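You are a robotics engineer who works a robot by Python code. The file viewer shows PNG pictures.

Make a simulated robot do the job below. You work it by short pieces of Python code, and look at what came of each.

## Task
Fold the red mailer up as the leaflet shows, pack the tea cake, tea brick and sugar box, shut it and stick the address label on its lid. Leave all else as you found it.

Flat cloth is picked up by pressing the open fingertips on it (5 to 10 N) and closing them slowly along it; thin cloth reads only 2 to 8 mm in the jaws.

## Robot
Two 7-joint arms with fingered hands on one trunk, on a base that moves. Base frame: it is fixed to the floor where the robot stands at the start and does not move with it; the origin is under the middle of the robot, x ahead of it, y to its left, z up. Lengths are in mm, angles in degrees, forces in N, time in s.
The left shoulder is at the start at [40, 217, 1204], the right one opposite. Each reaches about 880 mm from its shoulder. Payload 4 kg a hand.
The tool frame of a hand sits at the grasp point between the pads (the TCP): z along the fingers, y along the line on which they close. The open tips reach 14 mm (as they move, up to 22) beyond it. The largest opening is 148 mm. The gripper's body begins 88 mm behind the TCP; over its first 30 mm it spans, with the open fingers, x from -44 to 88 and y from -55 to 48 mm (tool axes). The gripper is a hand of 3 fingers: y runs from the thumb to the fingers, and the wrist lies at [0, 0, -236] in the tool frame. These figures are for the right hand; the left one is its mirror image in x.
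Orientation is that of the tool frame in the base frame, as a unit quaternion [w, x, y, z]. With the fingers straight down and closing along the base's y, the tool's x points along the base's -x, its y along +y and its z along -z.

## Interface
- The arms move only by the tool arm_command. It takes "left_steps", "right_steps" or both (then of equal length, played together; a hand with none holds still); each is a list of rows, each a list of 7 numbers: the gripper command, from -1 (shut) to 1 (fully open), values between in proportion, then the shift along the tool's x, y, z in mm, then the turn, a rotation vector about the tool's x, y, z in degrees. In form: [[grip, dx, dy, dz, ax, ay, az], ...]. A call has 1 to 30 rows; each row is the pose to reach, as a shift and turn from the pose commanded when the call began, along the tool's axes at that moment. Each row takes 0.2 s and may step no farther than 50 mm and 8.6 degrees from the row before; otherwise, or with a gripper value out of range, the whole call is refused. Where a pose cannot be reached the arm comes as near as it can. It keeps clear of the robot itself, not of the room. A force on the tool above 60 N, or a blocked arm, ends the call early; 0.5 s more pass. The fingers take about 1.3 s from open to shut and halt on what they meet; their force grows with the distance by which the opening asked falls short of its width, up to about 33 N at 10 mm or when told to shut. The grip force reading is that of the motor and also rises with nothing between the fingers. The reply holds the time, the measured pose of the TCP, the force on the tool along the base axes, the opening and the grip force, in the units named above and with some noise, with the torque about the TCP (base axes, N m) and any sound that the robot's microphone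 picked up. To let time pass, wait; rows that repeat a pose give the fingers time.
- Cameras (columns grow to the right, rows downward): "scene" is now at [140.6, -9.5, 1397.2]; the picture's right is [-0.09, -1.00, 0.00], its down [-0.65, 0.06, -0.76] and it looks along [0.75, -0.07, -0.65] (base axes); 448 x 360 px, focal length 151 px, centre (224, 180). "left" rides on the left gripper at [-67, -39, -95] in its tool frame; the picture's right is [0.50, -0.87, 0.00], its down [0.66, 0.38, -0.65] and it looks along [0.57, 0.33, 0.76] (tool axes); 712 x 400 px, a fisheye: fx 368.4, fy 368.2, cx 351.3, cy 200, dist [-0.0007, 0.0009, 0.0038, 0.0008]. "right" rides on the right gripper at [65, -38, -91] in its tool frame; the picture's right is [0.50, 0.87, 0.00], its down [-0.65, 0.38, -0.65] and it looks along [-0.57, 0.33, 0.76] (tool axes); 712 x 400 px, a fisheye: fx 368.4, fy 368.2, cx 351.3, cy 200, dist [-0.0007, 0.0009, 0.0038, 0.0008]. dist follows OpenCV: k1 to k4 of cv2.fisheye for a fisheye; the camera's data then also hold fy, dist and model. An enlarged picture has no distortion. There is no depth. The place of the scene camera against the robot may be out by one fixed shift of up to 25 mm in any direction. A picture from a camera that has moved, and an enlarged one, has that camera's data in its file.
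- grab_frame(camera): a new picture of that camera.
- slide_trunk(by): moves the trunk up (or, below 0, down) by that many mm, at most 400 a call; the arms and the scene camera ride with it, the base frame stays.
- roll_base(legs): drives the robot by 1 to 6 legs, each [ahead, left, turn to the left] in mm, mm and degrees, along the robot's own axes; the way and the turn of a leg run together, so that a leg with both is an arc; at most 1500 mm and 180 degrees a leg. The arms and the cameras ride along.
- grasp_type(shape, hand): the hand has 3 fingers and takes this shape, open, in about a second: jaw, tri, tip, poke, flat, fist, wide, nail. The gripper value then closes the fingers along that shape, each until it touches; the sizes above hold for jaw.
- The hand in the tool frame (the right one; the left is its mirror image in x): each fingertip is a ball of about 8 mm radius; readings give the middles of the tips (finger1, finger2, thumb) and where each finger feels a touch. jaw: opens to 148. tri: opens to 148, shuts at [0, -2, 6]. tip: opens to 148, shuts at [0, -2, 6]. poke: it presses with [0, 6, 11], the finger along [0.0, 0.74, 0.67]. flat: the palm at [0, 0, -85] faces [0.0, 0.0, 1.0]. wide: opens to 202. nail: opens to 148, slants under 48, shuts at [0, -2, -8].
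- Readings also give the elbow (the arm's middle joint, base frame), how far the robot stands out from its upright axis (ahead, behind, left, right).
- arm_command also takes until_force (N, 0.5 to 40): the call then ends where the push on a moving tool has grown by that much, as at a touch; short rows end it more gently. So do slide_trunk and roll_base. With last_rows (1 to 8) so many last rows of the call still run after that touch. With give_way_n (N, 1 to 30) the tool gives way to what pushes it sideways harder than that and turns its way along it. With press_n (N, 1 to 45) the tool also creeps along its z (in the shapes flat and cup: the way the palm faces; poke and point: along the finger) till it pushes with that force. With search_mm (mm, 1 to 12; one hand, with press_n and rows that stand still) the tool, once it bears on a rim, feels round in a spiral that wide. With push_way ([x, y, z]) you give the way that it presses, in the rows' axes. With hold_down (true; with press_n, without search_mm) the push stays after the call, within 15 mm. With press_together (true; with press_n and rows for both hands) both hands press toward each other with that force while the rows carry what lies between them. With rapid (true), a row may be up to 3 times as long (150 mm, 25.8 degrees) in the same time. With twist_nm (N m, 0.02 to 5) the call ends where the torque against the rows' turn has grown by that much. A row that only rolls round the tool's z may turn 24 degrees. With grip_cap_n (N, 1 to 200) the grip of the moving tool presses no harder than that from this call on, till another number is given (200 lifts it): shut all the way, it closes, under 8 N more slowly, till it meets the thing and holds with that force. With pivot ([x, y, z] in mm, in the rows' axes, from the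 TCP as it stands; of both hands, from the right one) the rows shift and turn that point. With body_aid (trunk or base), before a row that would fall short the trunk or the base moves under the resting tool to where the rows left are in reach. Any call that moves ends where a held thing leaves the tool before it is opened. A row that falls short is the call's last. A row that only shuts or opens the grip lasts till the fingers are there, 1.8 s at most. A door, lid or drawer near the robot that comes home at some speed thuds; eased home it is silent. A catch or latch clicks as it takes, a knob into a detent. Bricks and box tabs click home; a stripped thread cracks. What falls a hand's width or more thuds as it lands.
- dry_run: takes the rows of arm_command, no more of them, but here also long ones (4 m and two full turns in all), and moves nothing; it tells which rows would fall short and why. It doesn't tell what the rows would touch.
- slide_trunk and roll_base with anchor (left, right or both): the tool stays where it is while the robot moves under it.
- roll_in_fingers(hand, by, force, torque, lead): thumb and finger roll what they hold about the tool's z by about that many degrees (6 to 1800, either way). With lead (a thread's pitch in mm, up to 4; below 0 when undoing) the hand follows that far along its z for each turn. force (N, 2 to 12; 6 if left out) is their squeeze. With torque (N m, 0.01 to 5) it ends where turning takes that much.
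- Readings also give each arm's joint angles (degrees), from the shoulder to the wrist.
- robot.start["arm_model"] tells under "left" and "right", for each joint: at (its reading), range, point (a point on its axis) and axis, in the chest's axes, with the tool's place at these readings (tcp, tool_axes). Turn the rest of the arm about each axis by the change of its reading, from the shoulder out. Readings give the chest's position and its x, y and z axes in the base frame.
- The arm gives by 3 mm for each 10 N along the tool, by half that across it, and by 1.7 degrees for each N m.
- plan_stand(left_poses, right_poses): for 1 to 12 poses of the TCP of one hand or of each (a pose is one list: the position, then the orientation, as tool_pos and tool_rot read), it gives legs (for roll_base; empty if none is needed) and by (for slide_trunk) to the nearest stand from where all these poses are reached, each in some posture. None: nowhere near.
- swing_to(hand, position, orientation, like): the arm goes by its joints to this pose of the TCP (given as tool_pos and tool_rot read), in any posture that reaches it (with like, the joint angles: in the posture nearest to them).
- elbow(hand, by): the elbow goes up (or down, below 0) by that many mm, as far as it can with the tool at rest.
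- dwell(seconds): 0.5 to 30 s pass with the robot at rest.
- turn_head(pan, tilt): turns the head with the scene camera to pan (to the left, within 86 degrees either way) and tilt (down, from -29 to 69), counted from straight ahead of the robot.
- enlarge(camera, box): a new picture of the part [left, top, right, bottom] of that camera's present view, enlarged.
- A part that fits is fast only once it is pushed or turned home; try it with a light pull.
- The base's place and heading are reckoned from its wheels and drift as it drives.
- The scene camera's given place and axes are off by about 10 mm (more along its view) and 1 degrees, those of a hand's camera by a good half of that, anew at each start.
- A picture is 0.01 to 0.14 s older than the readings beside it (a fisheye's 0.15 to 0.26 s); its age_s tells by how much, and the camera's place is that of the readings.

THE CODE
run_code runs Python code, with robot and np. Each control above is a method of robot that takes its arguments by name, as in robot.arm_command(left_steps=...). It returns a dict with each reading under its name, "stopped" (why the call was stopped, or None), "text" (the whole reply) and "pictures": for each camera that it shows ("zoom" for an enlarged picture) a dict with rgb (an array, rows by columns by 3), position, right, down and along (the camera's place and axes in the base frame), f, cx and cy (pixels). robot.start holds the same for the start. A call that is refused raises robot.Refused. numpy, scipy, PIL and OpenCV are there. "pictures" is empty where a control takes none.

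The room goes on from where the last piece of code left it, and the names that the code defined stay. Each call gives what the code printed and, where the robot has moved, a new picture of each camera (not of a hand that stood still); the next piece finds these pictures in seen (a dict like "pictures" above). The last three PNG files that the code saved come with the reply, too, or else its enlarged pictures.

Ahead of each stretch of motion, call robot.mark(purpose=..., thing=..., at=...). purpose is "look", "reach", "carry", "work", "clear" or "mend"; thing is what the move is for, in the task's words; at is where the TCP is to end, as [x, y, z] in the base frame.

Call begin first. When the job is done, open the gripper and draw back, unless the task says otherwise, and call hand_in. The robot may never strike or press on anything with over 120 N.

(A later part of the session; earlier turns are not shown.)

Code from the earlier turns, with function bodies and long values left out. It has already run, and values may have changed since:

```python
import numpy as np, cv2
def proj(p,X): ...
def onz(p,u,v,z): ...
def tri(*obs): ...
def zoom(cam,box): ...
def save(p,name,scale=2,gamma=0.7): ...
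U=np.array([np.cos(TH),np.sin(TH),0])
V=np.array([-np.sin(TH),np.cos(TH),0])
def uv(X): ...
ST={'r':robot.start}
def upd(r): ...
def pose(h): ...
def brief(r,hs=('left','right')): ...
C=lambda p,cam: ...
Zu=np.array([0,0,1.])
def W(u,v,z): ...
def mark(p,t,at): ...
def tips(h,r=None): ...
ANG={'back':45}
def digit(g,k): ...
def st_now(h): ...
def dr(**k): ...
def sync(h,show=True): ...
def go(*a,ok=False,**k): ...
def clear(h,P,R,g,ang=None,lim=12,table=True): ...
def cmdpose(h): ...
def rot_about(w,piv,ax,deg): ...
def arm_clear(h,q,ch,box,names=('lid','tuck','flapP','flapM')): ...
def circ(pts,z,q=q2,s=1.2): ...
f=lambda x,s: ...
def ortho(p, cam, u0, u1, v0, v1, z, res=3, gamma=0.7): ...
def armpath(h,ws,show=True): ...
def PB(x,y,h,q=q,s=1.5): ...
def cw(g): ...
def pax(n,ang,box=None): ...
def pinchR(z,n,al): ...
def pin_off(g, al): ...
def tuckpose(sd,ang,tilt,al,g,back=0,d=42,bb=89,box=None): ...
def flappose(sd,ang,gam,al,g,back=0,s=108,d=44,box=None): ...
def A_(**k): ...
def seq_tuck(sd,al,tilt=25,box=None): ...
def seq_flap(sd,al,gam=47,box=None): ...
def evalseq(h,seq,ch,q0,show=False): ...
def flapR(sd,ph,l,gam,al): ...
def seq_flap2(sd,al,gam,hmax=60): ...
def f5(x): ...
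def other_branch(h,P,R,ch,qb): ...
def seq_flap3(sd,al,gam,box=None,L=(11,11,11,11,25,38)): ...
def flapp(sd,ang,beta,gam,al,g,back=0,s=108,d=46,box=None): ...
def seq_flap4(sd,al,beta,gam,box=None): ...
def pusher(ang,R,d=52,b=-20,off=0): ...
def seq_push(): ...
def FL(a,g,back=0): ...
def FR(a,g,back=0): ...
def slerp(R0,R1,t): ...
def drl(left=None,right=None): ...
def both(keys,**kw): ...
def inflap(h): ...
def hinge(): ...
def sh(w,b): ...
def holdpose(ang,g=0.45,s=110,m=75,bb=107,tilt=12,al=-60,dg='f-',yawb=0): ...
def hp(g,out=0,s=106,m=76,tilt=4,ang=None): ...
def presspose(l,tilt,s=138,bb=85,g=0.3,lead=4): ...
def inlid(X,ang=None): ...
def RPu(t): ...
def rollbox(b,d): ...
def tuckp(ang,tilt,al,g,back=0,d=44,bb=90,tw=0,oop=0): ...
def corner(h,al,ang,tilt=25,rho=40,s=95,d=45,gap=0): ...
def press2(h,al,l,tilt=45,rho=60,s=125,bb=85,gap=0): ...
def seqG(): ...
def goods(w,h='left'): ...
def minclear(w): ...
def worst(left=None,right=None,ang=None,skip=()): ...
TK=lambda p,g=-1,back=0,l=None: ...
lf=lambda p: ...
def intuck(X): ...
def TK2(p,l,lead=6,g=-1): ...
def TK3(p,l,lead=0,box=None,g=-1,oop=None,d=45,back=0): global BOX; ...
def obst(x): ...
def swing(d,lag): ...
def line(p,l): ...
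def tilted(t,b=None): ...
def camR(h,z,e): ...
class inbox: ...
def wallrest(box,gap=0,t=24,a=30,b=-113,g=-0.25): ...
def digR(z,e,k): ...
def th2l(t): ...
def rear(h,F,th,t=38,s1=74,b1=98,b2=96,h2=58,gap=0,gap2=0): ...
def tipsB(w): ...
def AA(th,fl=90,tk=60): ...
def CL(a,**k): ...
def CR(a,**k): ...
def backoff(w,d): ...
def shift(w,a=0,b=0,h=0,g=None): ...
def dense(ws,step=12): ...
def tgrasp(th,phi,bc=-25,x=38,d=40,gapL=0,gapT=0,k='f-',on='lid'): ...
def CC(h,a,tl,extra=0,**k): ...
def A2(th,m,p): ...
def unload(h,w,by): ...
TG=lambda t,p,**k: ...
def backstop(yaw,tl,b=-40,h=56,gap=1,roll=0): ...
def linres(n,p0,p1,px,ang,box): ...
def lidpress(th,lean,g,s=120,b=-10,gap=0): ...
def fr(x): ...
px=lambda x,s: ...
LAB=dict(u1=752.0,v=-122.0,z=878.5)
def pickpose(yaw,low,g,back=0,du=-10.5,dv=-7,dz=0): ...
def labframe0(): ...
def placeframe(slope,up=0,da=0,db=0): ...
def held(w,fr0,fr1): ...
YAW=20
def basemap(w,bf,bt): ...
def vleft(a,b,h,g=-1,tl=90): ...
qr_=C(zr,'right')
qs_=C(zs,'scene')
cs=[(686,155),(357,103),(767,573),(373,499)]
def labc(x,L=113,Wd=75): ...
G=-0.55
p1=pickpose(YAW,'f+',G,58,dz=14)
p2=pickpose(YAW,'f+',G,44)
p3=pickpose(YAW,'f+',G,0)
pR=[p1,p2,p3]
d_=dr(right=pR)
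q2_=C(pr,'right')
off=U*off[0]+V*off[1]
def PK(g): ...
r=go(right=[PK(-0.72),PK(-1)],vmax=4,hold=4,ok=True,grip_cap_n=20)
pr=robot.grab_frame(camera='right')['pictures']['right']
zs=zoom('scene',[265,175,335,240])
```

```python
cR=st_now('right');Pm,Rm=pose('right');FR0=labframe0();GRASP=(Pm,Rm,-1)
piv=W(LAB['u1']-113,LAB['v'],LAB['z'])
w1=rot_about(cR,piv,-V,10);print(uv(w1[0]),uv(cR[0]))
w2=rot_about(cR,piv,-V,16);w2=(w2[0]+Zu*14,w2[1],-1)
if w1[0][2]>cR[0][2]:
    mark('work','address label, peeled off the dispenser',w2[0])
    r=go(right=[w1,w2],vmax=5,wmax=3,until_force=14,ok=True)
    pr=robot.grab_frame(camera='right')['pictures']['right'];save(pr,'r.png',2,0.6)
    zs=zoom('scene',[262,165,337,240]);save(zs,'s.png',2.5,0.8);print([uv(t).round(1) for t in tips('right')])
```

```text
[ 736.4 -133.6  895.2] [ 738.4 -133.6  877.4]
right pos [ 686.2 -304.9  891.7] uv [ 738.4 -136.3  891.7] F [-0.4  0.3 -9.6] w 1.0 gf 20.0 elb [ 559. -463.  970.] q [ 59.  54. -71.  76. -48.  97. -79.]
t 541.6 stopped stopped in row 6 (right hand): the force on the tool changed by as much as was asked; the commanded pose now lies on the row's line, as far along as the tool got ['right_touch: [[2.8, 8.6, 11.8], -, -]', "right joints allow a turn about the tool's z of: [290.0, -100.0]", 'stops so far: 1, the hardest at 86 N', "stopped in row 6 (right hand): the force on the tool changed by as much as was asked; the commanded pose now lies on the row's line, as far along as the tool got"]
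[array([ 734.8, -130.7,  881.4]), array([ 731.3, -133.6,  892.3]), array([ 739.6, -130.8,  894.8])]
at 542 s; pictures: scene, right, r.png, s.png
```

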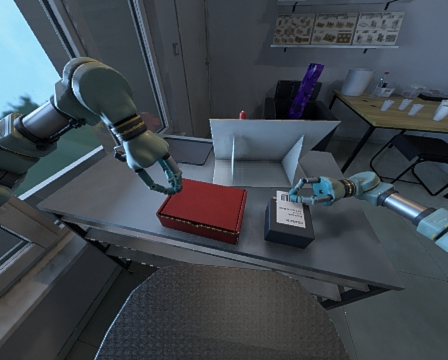

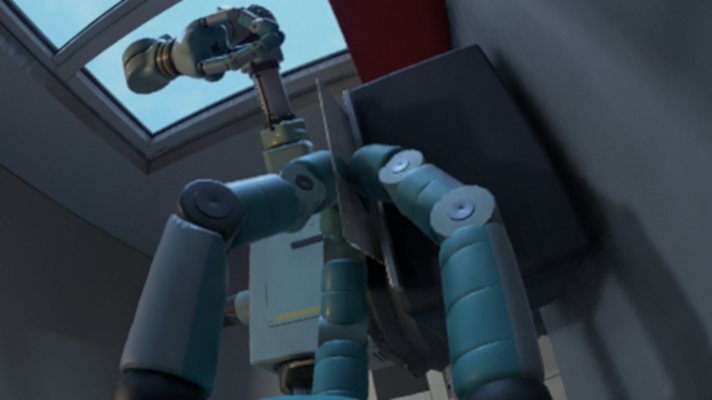

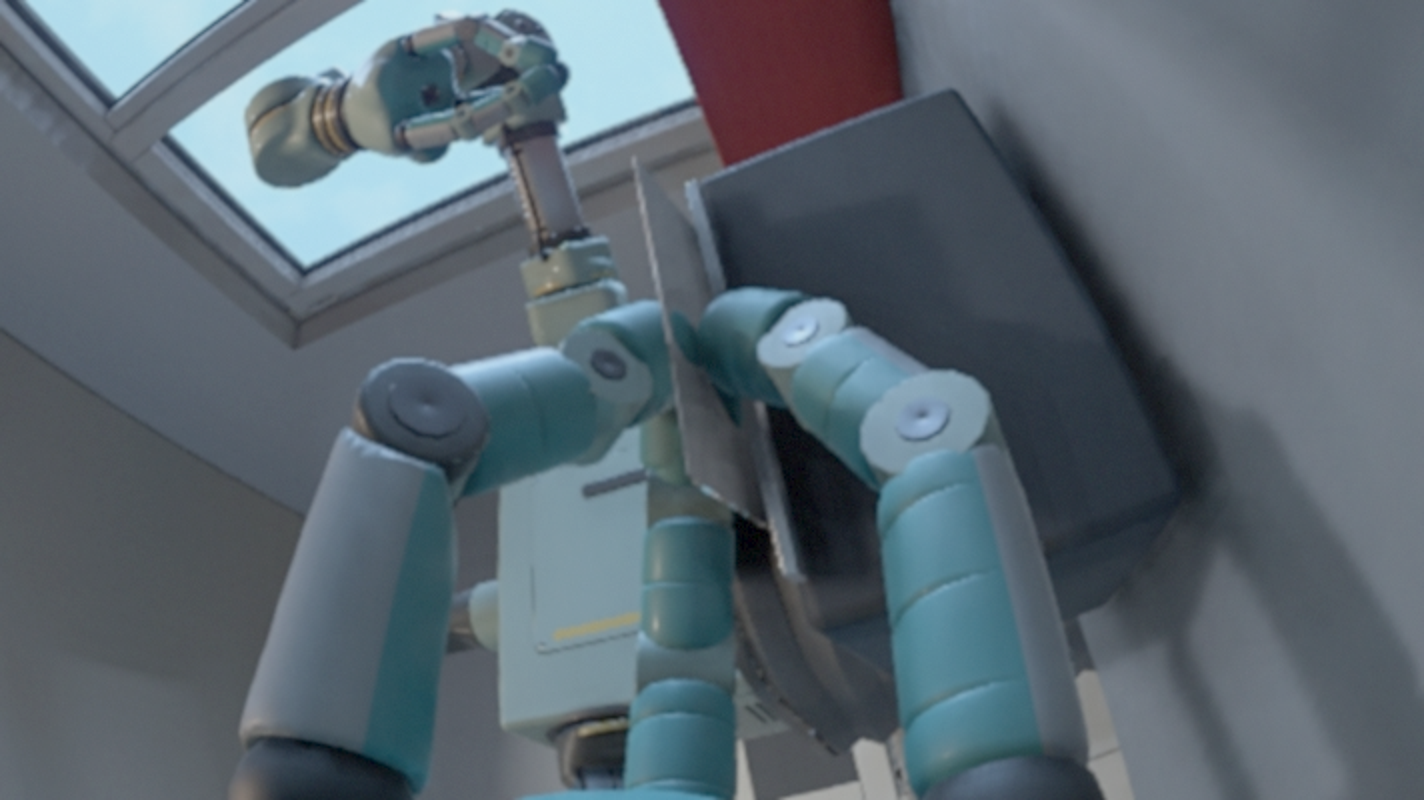

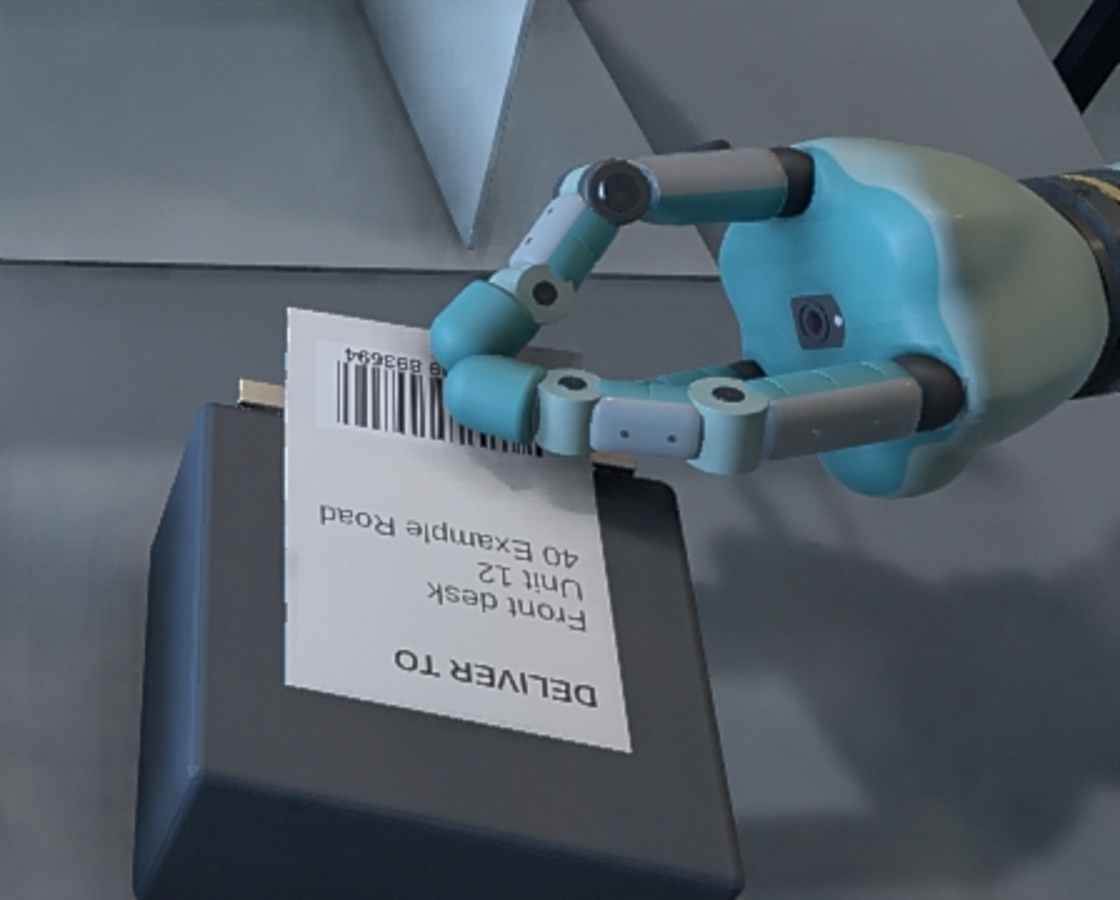

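```python
qs2=C(zs,'scene');q3=C(pr,'right')
print('before',[uv(onz(qs_,*px(a,2.5),878))[:2].round(1) for a in cs])
print('now',[uv(onz(qs2,*px(a,2.5),878))[:2].round(1) for a in ((580,352),(288,308),(632,752),(285,685))])
for a,b in (((580,352),(690,478)),((288,308),(636,160))):
    X,e=tri((qs2,*px(a,2.5)),(q3,*px(b,2)));print(uv(X).round(1),e)
z1=zoom('right',[300,130,420,290]);save(z1,'z1.png',1.6,0.45)
z2=zoom('left',[350,215,430,275]);save(z2,'z2.png',1.6,0.7)
z3=zoom('scene',[270,185,310,230]);save(z3,'z3.png',3,1.2)
print(ST['r']['right_wrist_torque'])
```

```text
before [array([ 756.1, -156.4]), array([755.8, -80.3]), array([ 643.9, -157.2]), array([643.8, -80.9])]
now [array([ 767.4, -164.4]), array([766.6, -85.7]), array([ 641.5, -158.3]), array([641.8, -81.3])]
[ 754.4 -161.9  889.3] [3.3, 3.3]
[747.6 -82.8 892.5] [3.4, 3.4]
[-0.18, -0.07, 0.02]
at 542 s; pictures: z1.png, z2.png, z3.png
```

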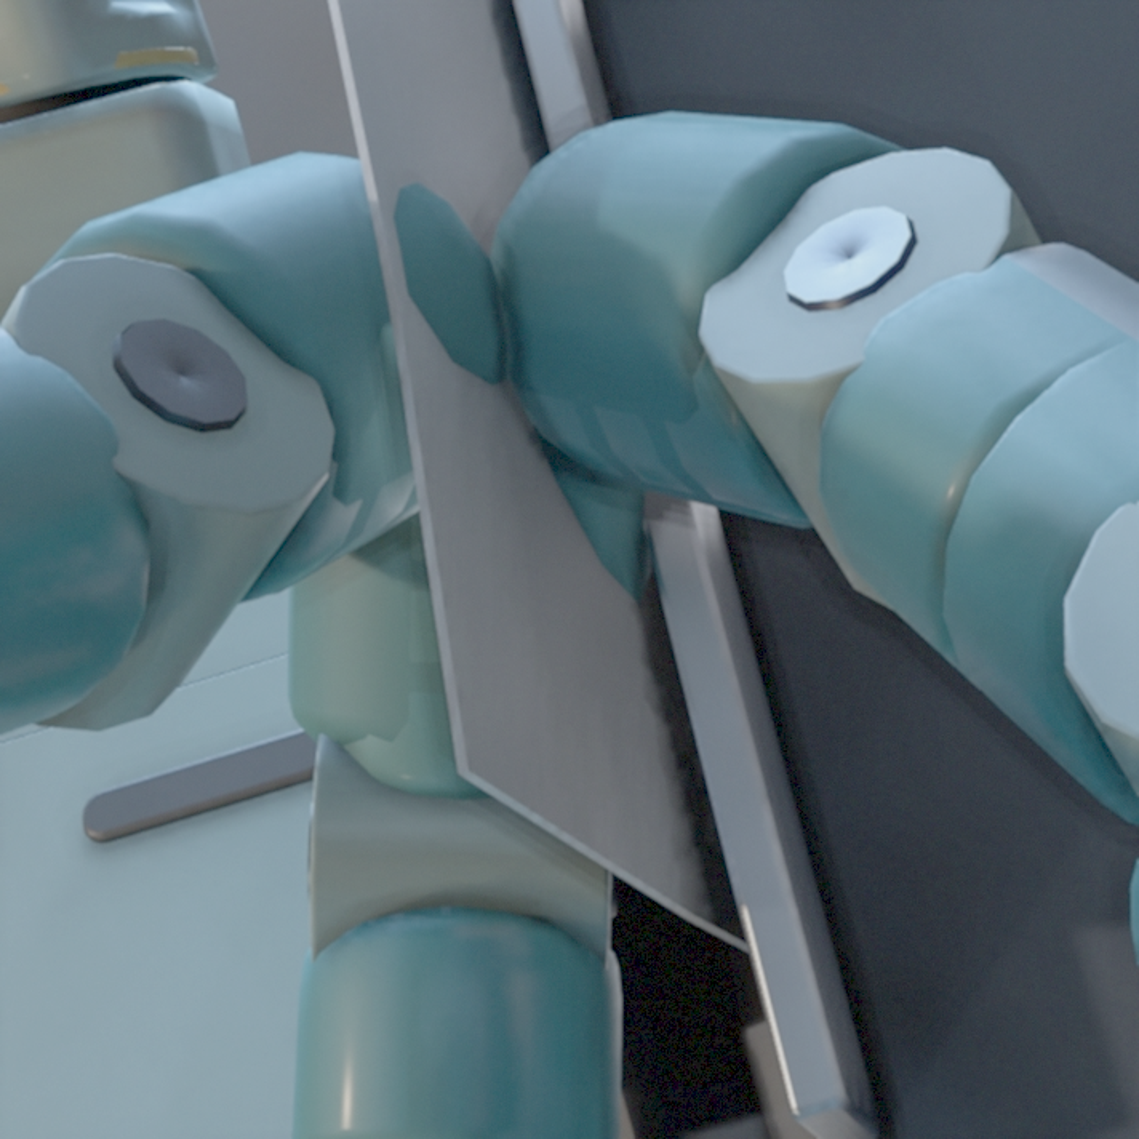

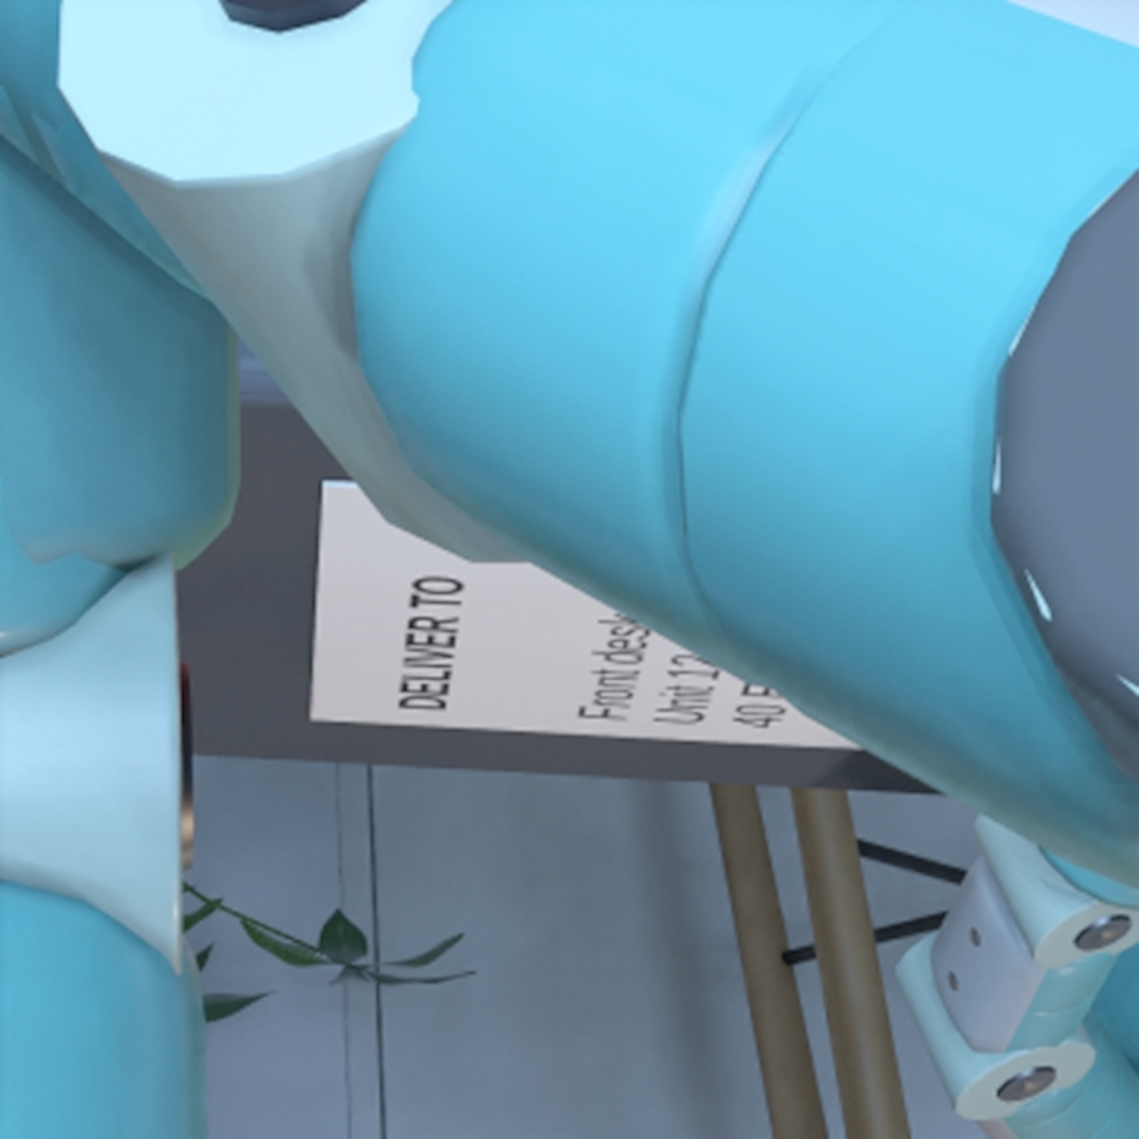

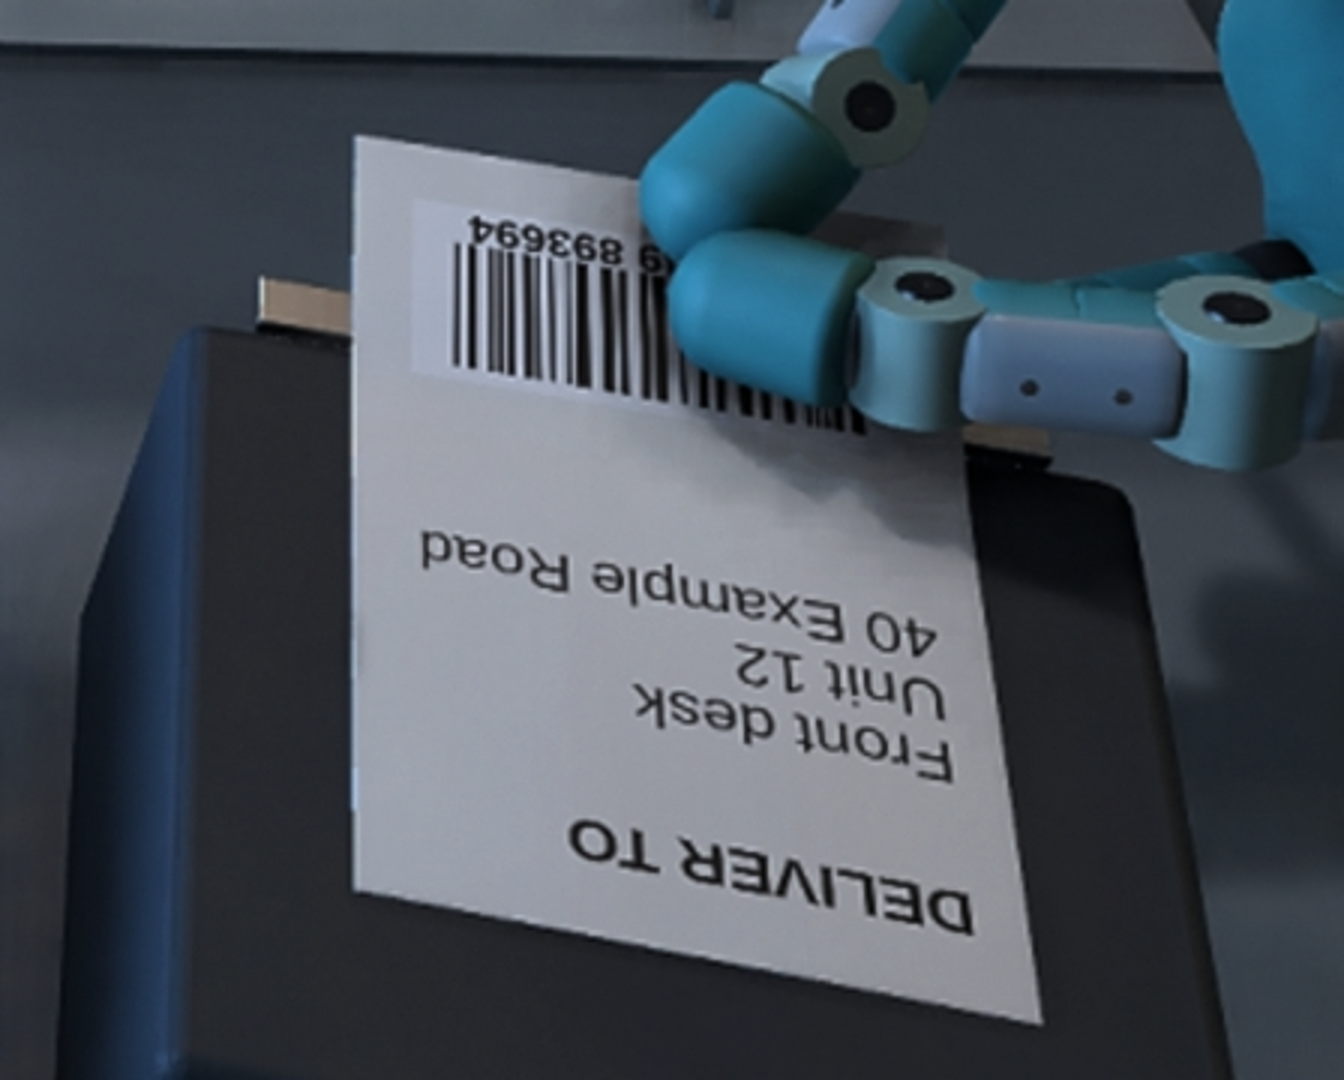

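```python
sync('right');c=st_now('right');print(uv(c[0]),uv(pose('right')[0]),clear('right',c[0]+U*18,c[1],-1,ANG,30))
mark('work','address label, drawn off the dispenser',c[0]+U*16)
def Fuv(r):F=np.array(r.get('right_mean force',r['right_wrist_force']));return np.array([F@U,F@V,F[2]]).round(1)
for k in (5,10,15):
    r=go(right=[(c[0]+U*k-Zu*min(k,6)*0.5,c[1],-1)],vmax=3,hold=2,ok=True,quiet=True,grip_cap_n=30)
    F=Fuv(r);print(k,F,uv(pose('right')[0]),r['stopped'],r['right_width'],r.get('right_touch'))
    if np.linalg.norm(F)<3 or np.linalg.norm(F)>17 or r['stopped']:break
brief(r,('right',))
pr=robot.grab_frame(camera='right')['pictures']['right'];save(pr,'r.png',2,0.6)
zs=zoom('scene',[262,165,337,240]);save(zs,'s.png',2.5,0.8)
```

```text
sync right [-0.  0.  0.]
[ 738.4 -136.3  891.7] [ 738.4 -136.3  891.7] ['DISP:f22=12', 'LABEL:f12=-9']
5 [ -2.8  -0.4 -12.3] [ 741.7 -135.2  888.7] None 0.9 [[3.2, 9.0, 11.4], None, None]
10 [ -4.9   0.4 -13.4] [ 746.4 -135.1  887. ] None 0.9 [[3.7, 10.1, 11.2], None, None]
15 [ -4.6   0.1 -13.1] [ 750.7 -135.4  888.8] None 0.9 [[2.9, 9.0, 11.4], None, None]
right pos [ 698.4 -306.9  888.8] uv [ 750.7 -135.4  888.8] F [ -5.    1.1 -13.3] w 0.9 gf 29.7 elb [ 569. -451.  966.] q [ 60.  51. -71.  71. -50. 100. -82.]
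t 544.3 stopped None ['left_mean force: [-0.09, 0.19, 0.49]', 'right_mean force: [-4.4, 1.19, -13.12]', 'right_touch: [[2.9, 9.0, 11.4], -, -]', "right joints allow a turn about the tool's z of: [290.0, -90.0]", 'stops so far: 1, the hardest at 86 N']
at 544 s; pictures: scene, right, r.png, s.png
```

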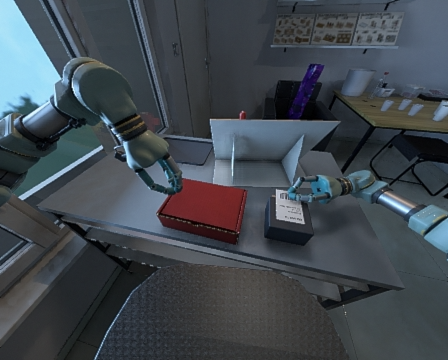

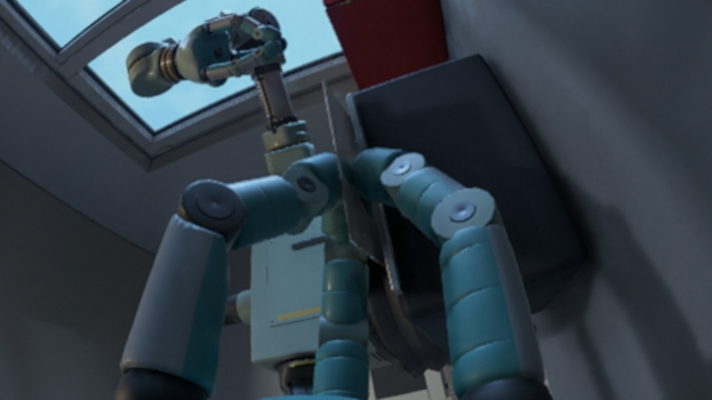

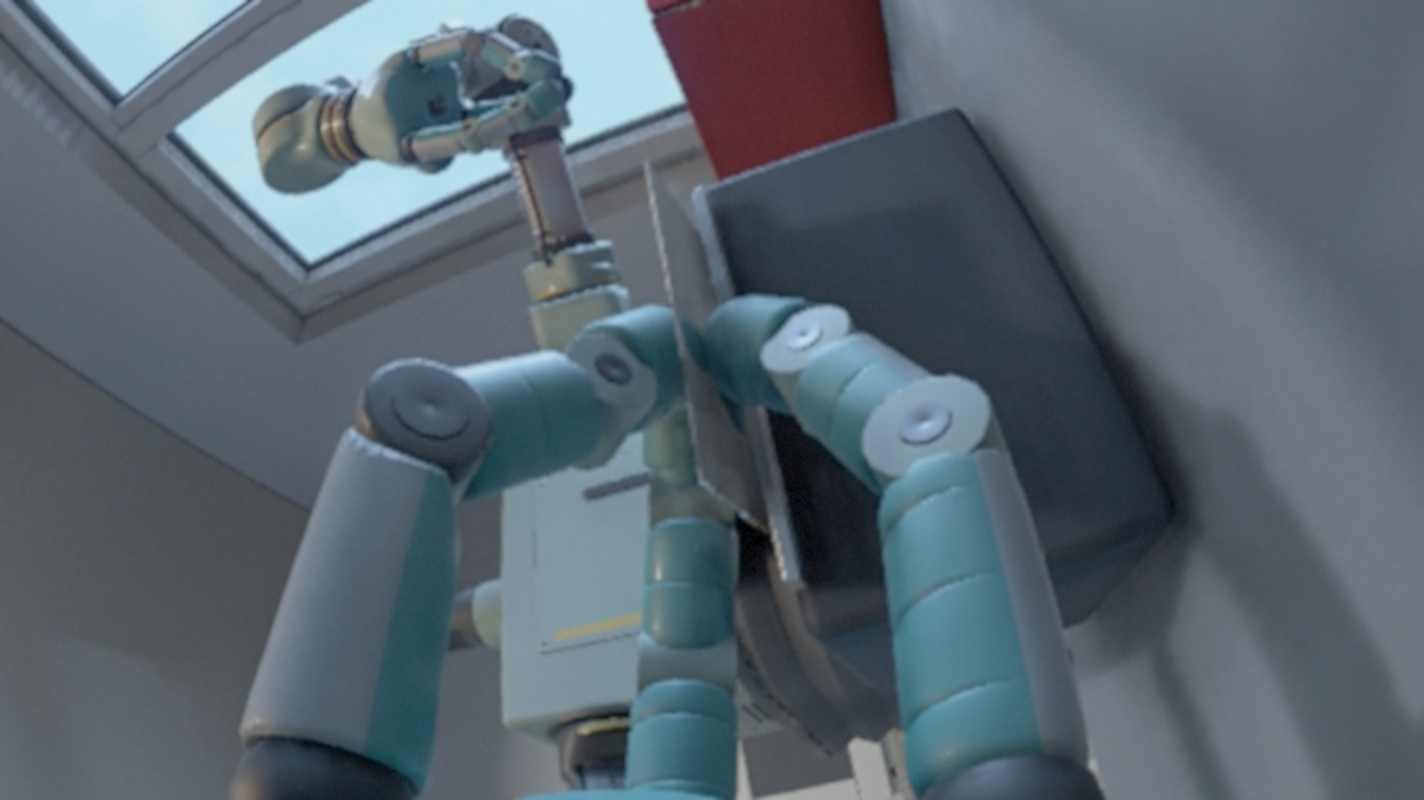

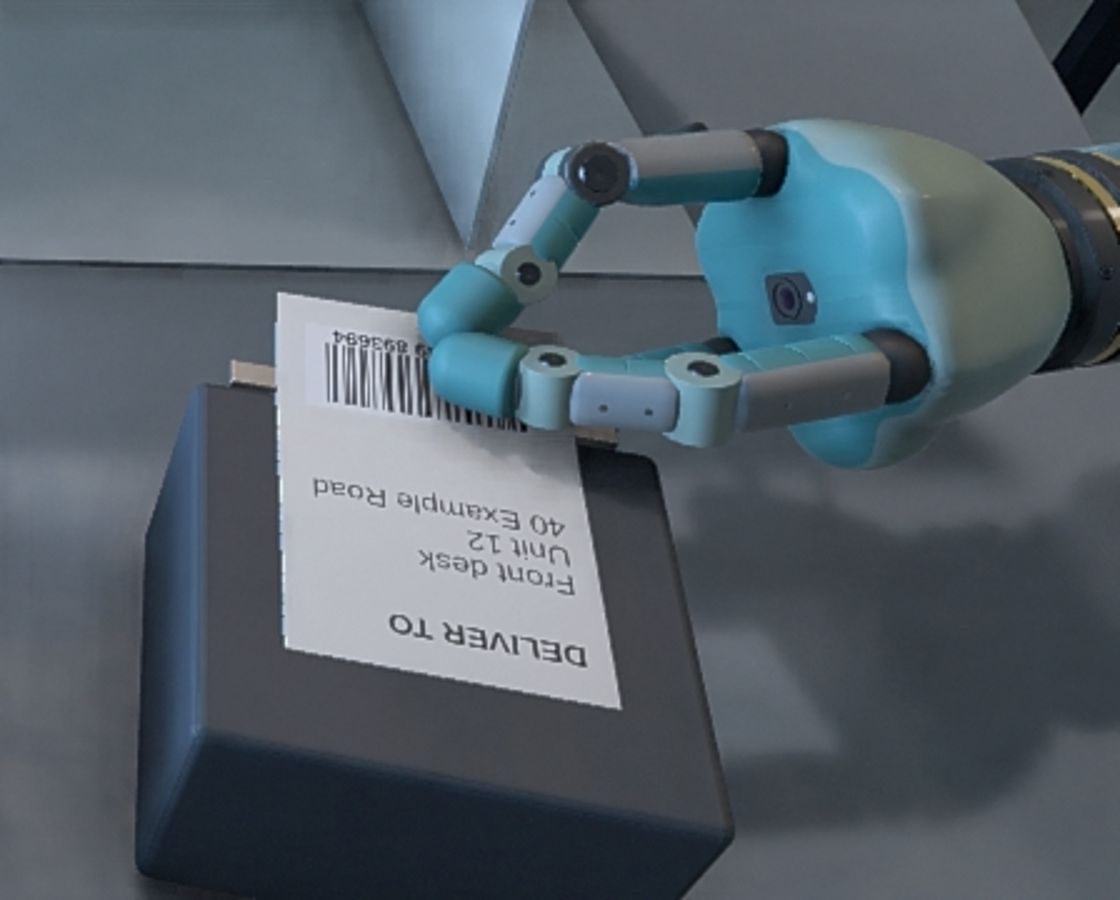

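```python
c=st_now('right')
w1=(c[0]-U*14-Zu*3,slerp(c[1],cR[1],0.2),-1);w2=(cR[0]-U*1.5,cR[1],-1)
mark('mend','label dispenser, set back down',w2[0])
r=go(right=[w1,w2],vmax=4,wmax=2.5,hold=3,ok=True);print(Fuv(r))
pr=robot.grab_frame(camera='right')['pictures']['right'];save(pr,'r.png',2,0.6)
zs=zoom('scene',[265,175,335,240]);save(zs,'s.png',2.5,0.8);print([uv(t).round(1) for t in tips('right')])
z1=zoom('right',[300,130,420,290]);save(z1,'z1.png',1.6,0.45)
```

```text
right pos [ 688.2 -303.6  881. ] uv [ 740.1 -134.6  881. ] F [ 7.7 -3.4 -5.1] w 1.3 gf 29.7 elb [ 564. -451.  956.] q [ 57.  52. -71.  72. -45. 100. -75.]
t 546.6 stopped None ['left_mean force: [-0.16, 0.27, -0.04]', 'right_mean force: [8.23, -2.72, -5.19]', 'right_touch: [[2.9, 2.9, 8.0], -, -]', "right joints allow a turn about the tool's z of: [280.0, -100.0]", 'stops so far: 1, the hardest at 86 N']
[ 8.6 -0.7 -5.2]
[array([ 738.7, -128.6,  873.5]), array([ 734.8, -131.3,  883. ]), array([ 743.5, -129. ,  884. ])]
at 547 s; pictures: scene, right, r.png, s.png, z1.png
```

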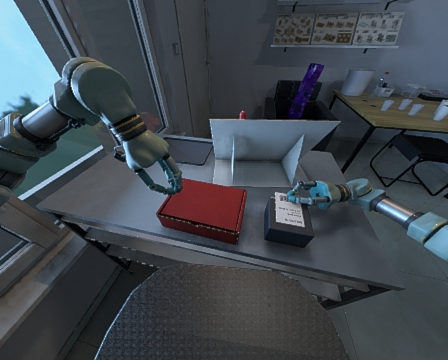

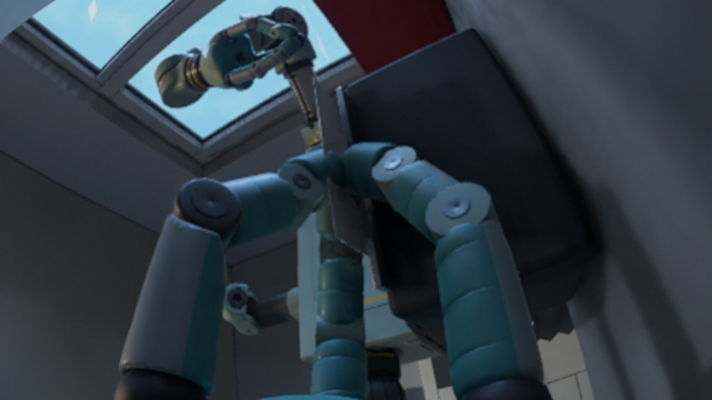

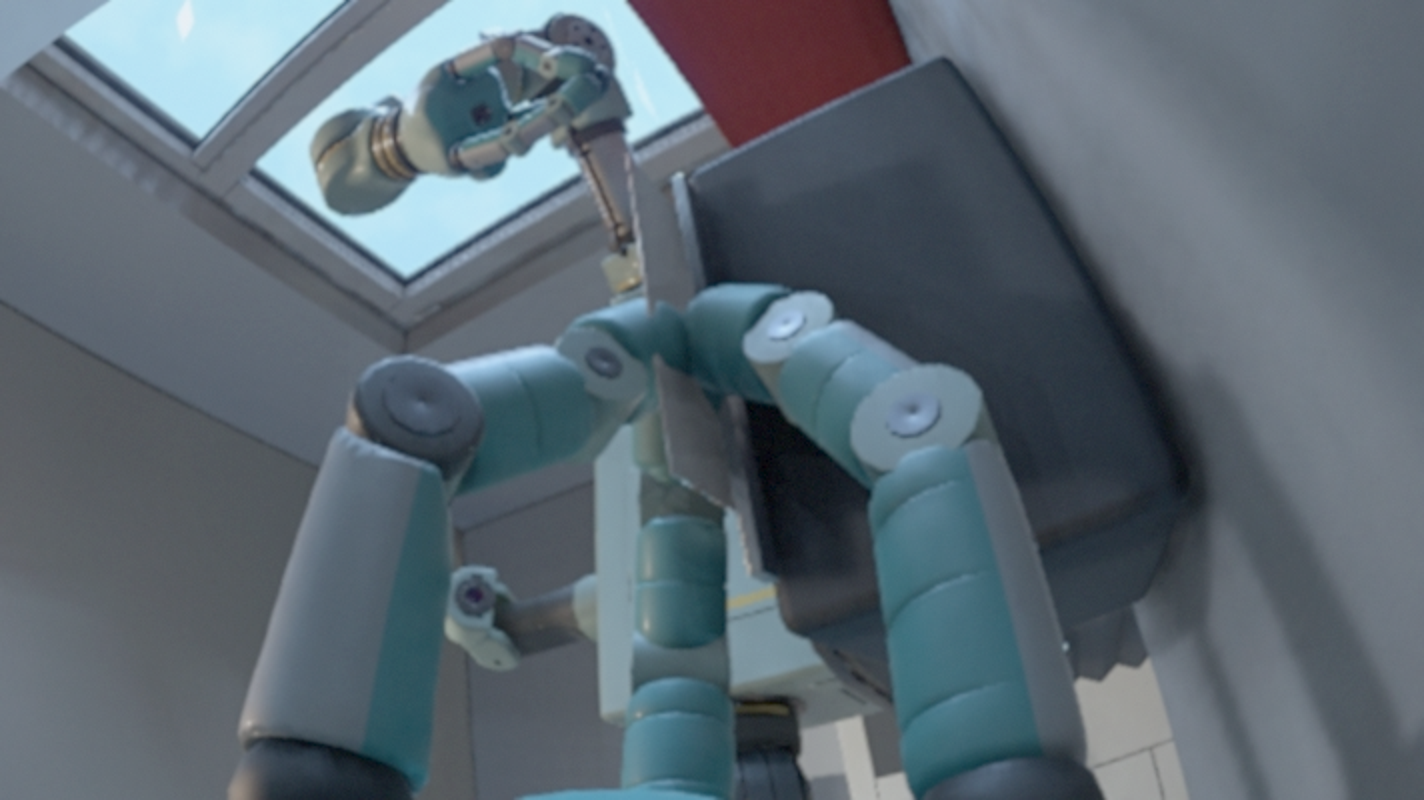

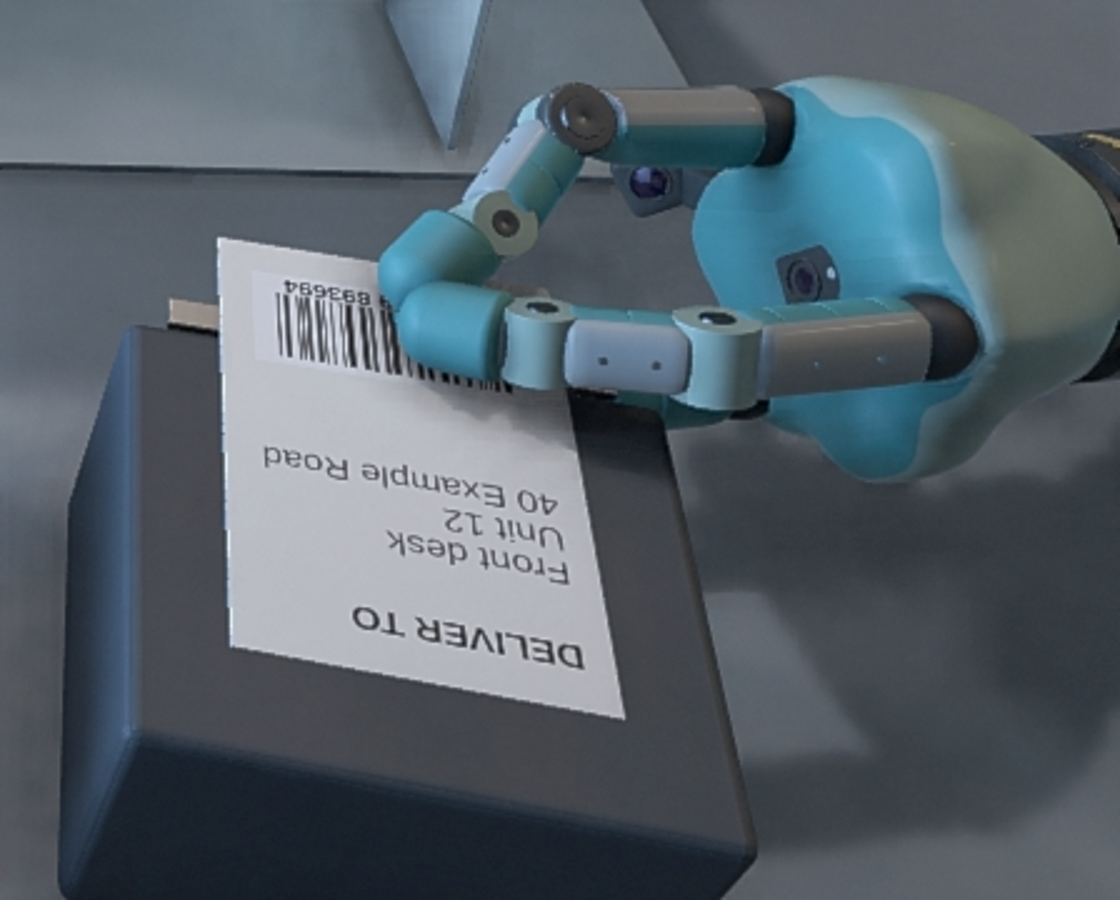

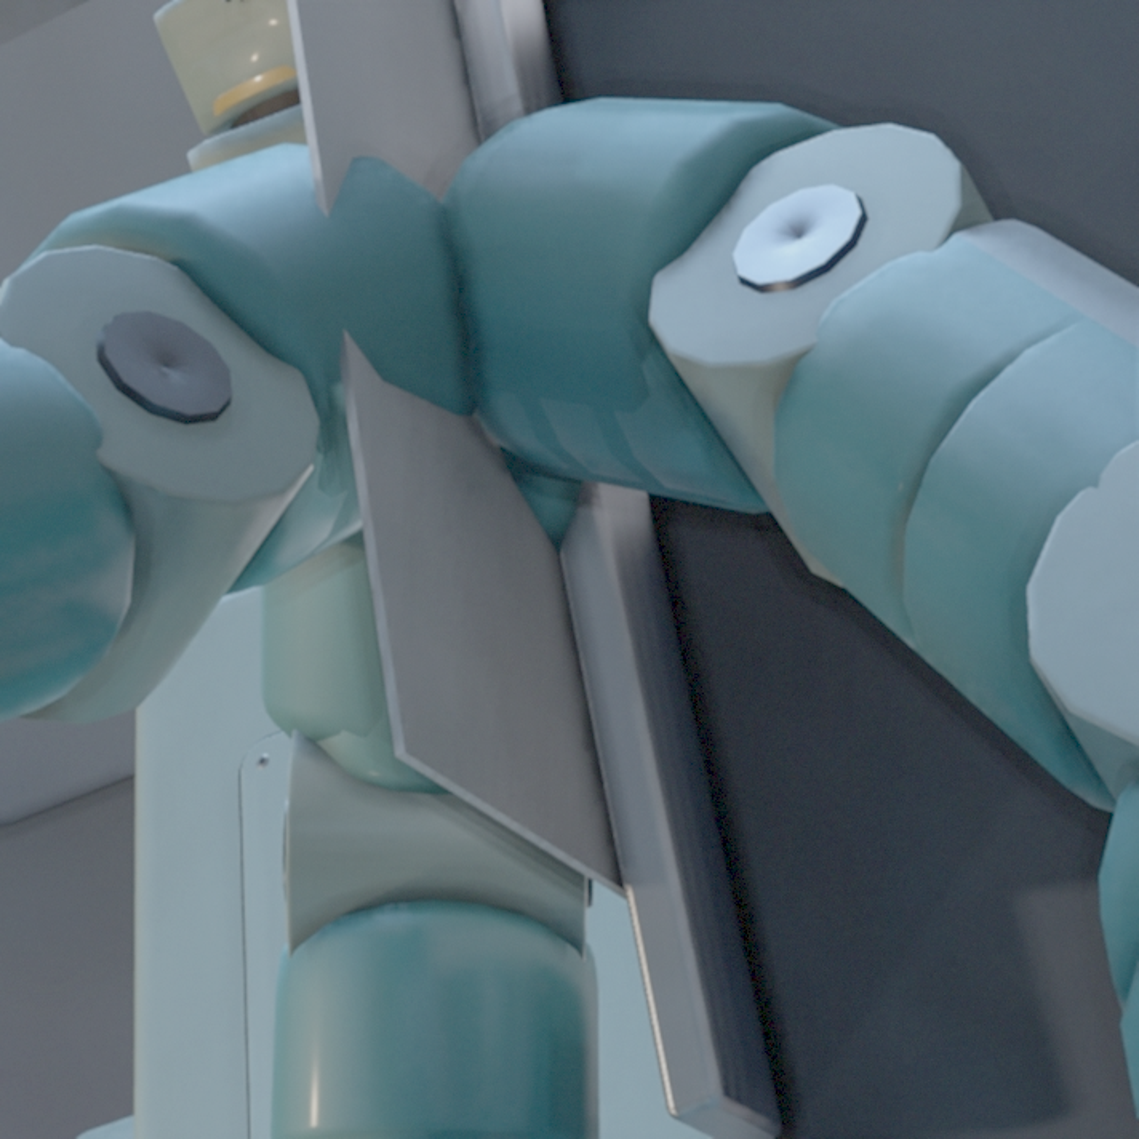

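```python
c=st_now('right');print(uv(c[0]))
mark('work','address label, drawn off the dispenser',c[0]+U*20)
for k in (5,10,15,20):
    r=go(right=[(c[0]+U*k-Zu*2,c[1],-1)],vmax=3,hold=2,ok=True,quiet=True)
    F=Fuv(r);print(k,F,uv(pose('right')[0]),r['stopped'],r['right_width'],r.get('right_touch'),[l for l in r['text'].split('\n') if 'sound' in l.lower() or 'heard' in l.lower()])
    if np.linalg.norm(F)>9.5 or r['stopped']:break
pr=robot.grab_frame(camera='right')['pictures']['right'];save(pr,'r.png',2,0.6)
zs=zoom('scene',[265,175,335,240]);save(zs,'s.png',2.5,0.8);print([uv(t).round(1) for t in tips('right')])
z1=zoom('right',[300,130,420,290]);save(z1,'z1.png',1.6,0.45)
```

```text
[ 736.9 -133.6  877.4]
5 [ 2.1 -1.3 -5.1] [ 742.2 -133.8  878.5] None 1.3 [[2.5, 2.7, 7.8], None, None] []
10 [-7.6 -3.2 -2.5] [ 743.4 -133.5  877.6] None 1.3 [[1.5, 4.7, 8.2], None, None] []
15 [-10.7  -1.4  -2.9] [ 746.6 -131.8  877.9] None 1.3 [[1.8, 5.0, 8.1], None, None] []
[array([ 742.8, -126.4,  869.6]), array([ 740.6, -129. ,  879.7]), array([ 749.2, -127.1,  881.1])]
at 549 s; pictures: scene, right, r.png, s.png, z1.png
```

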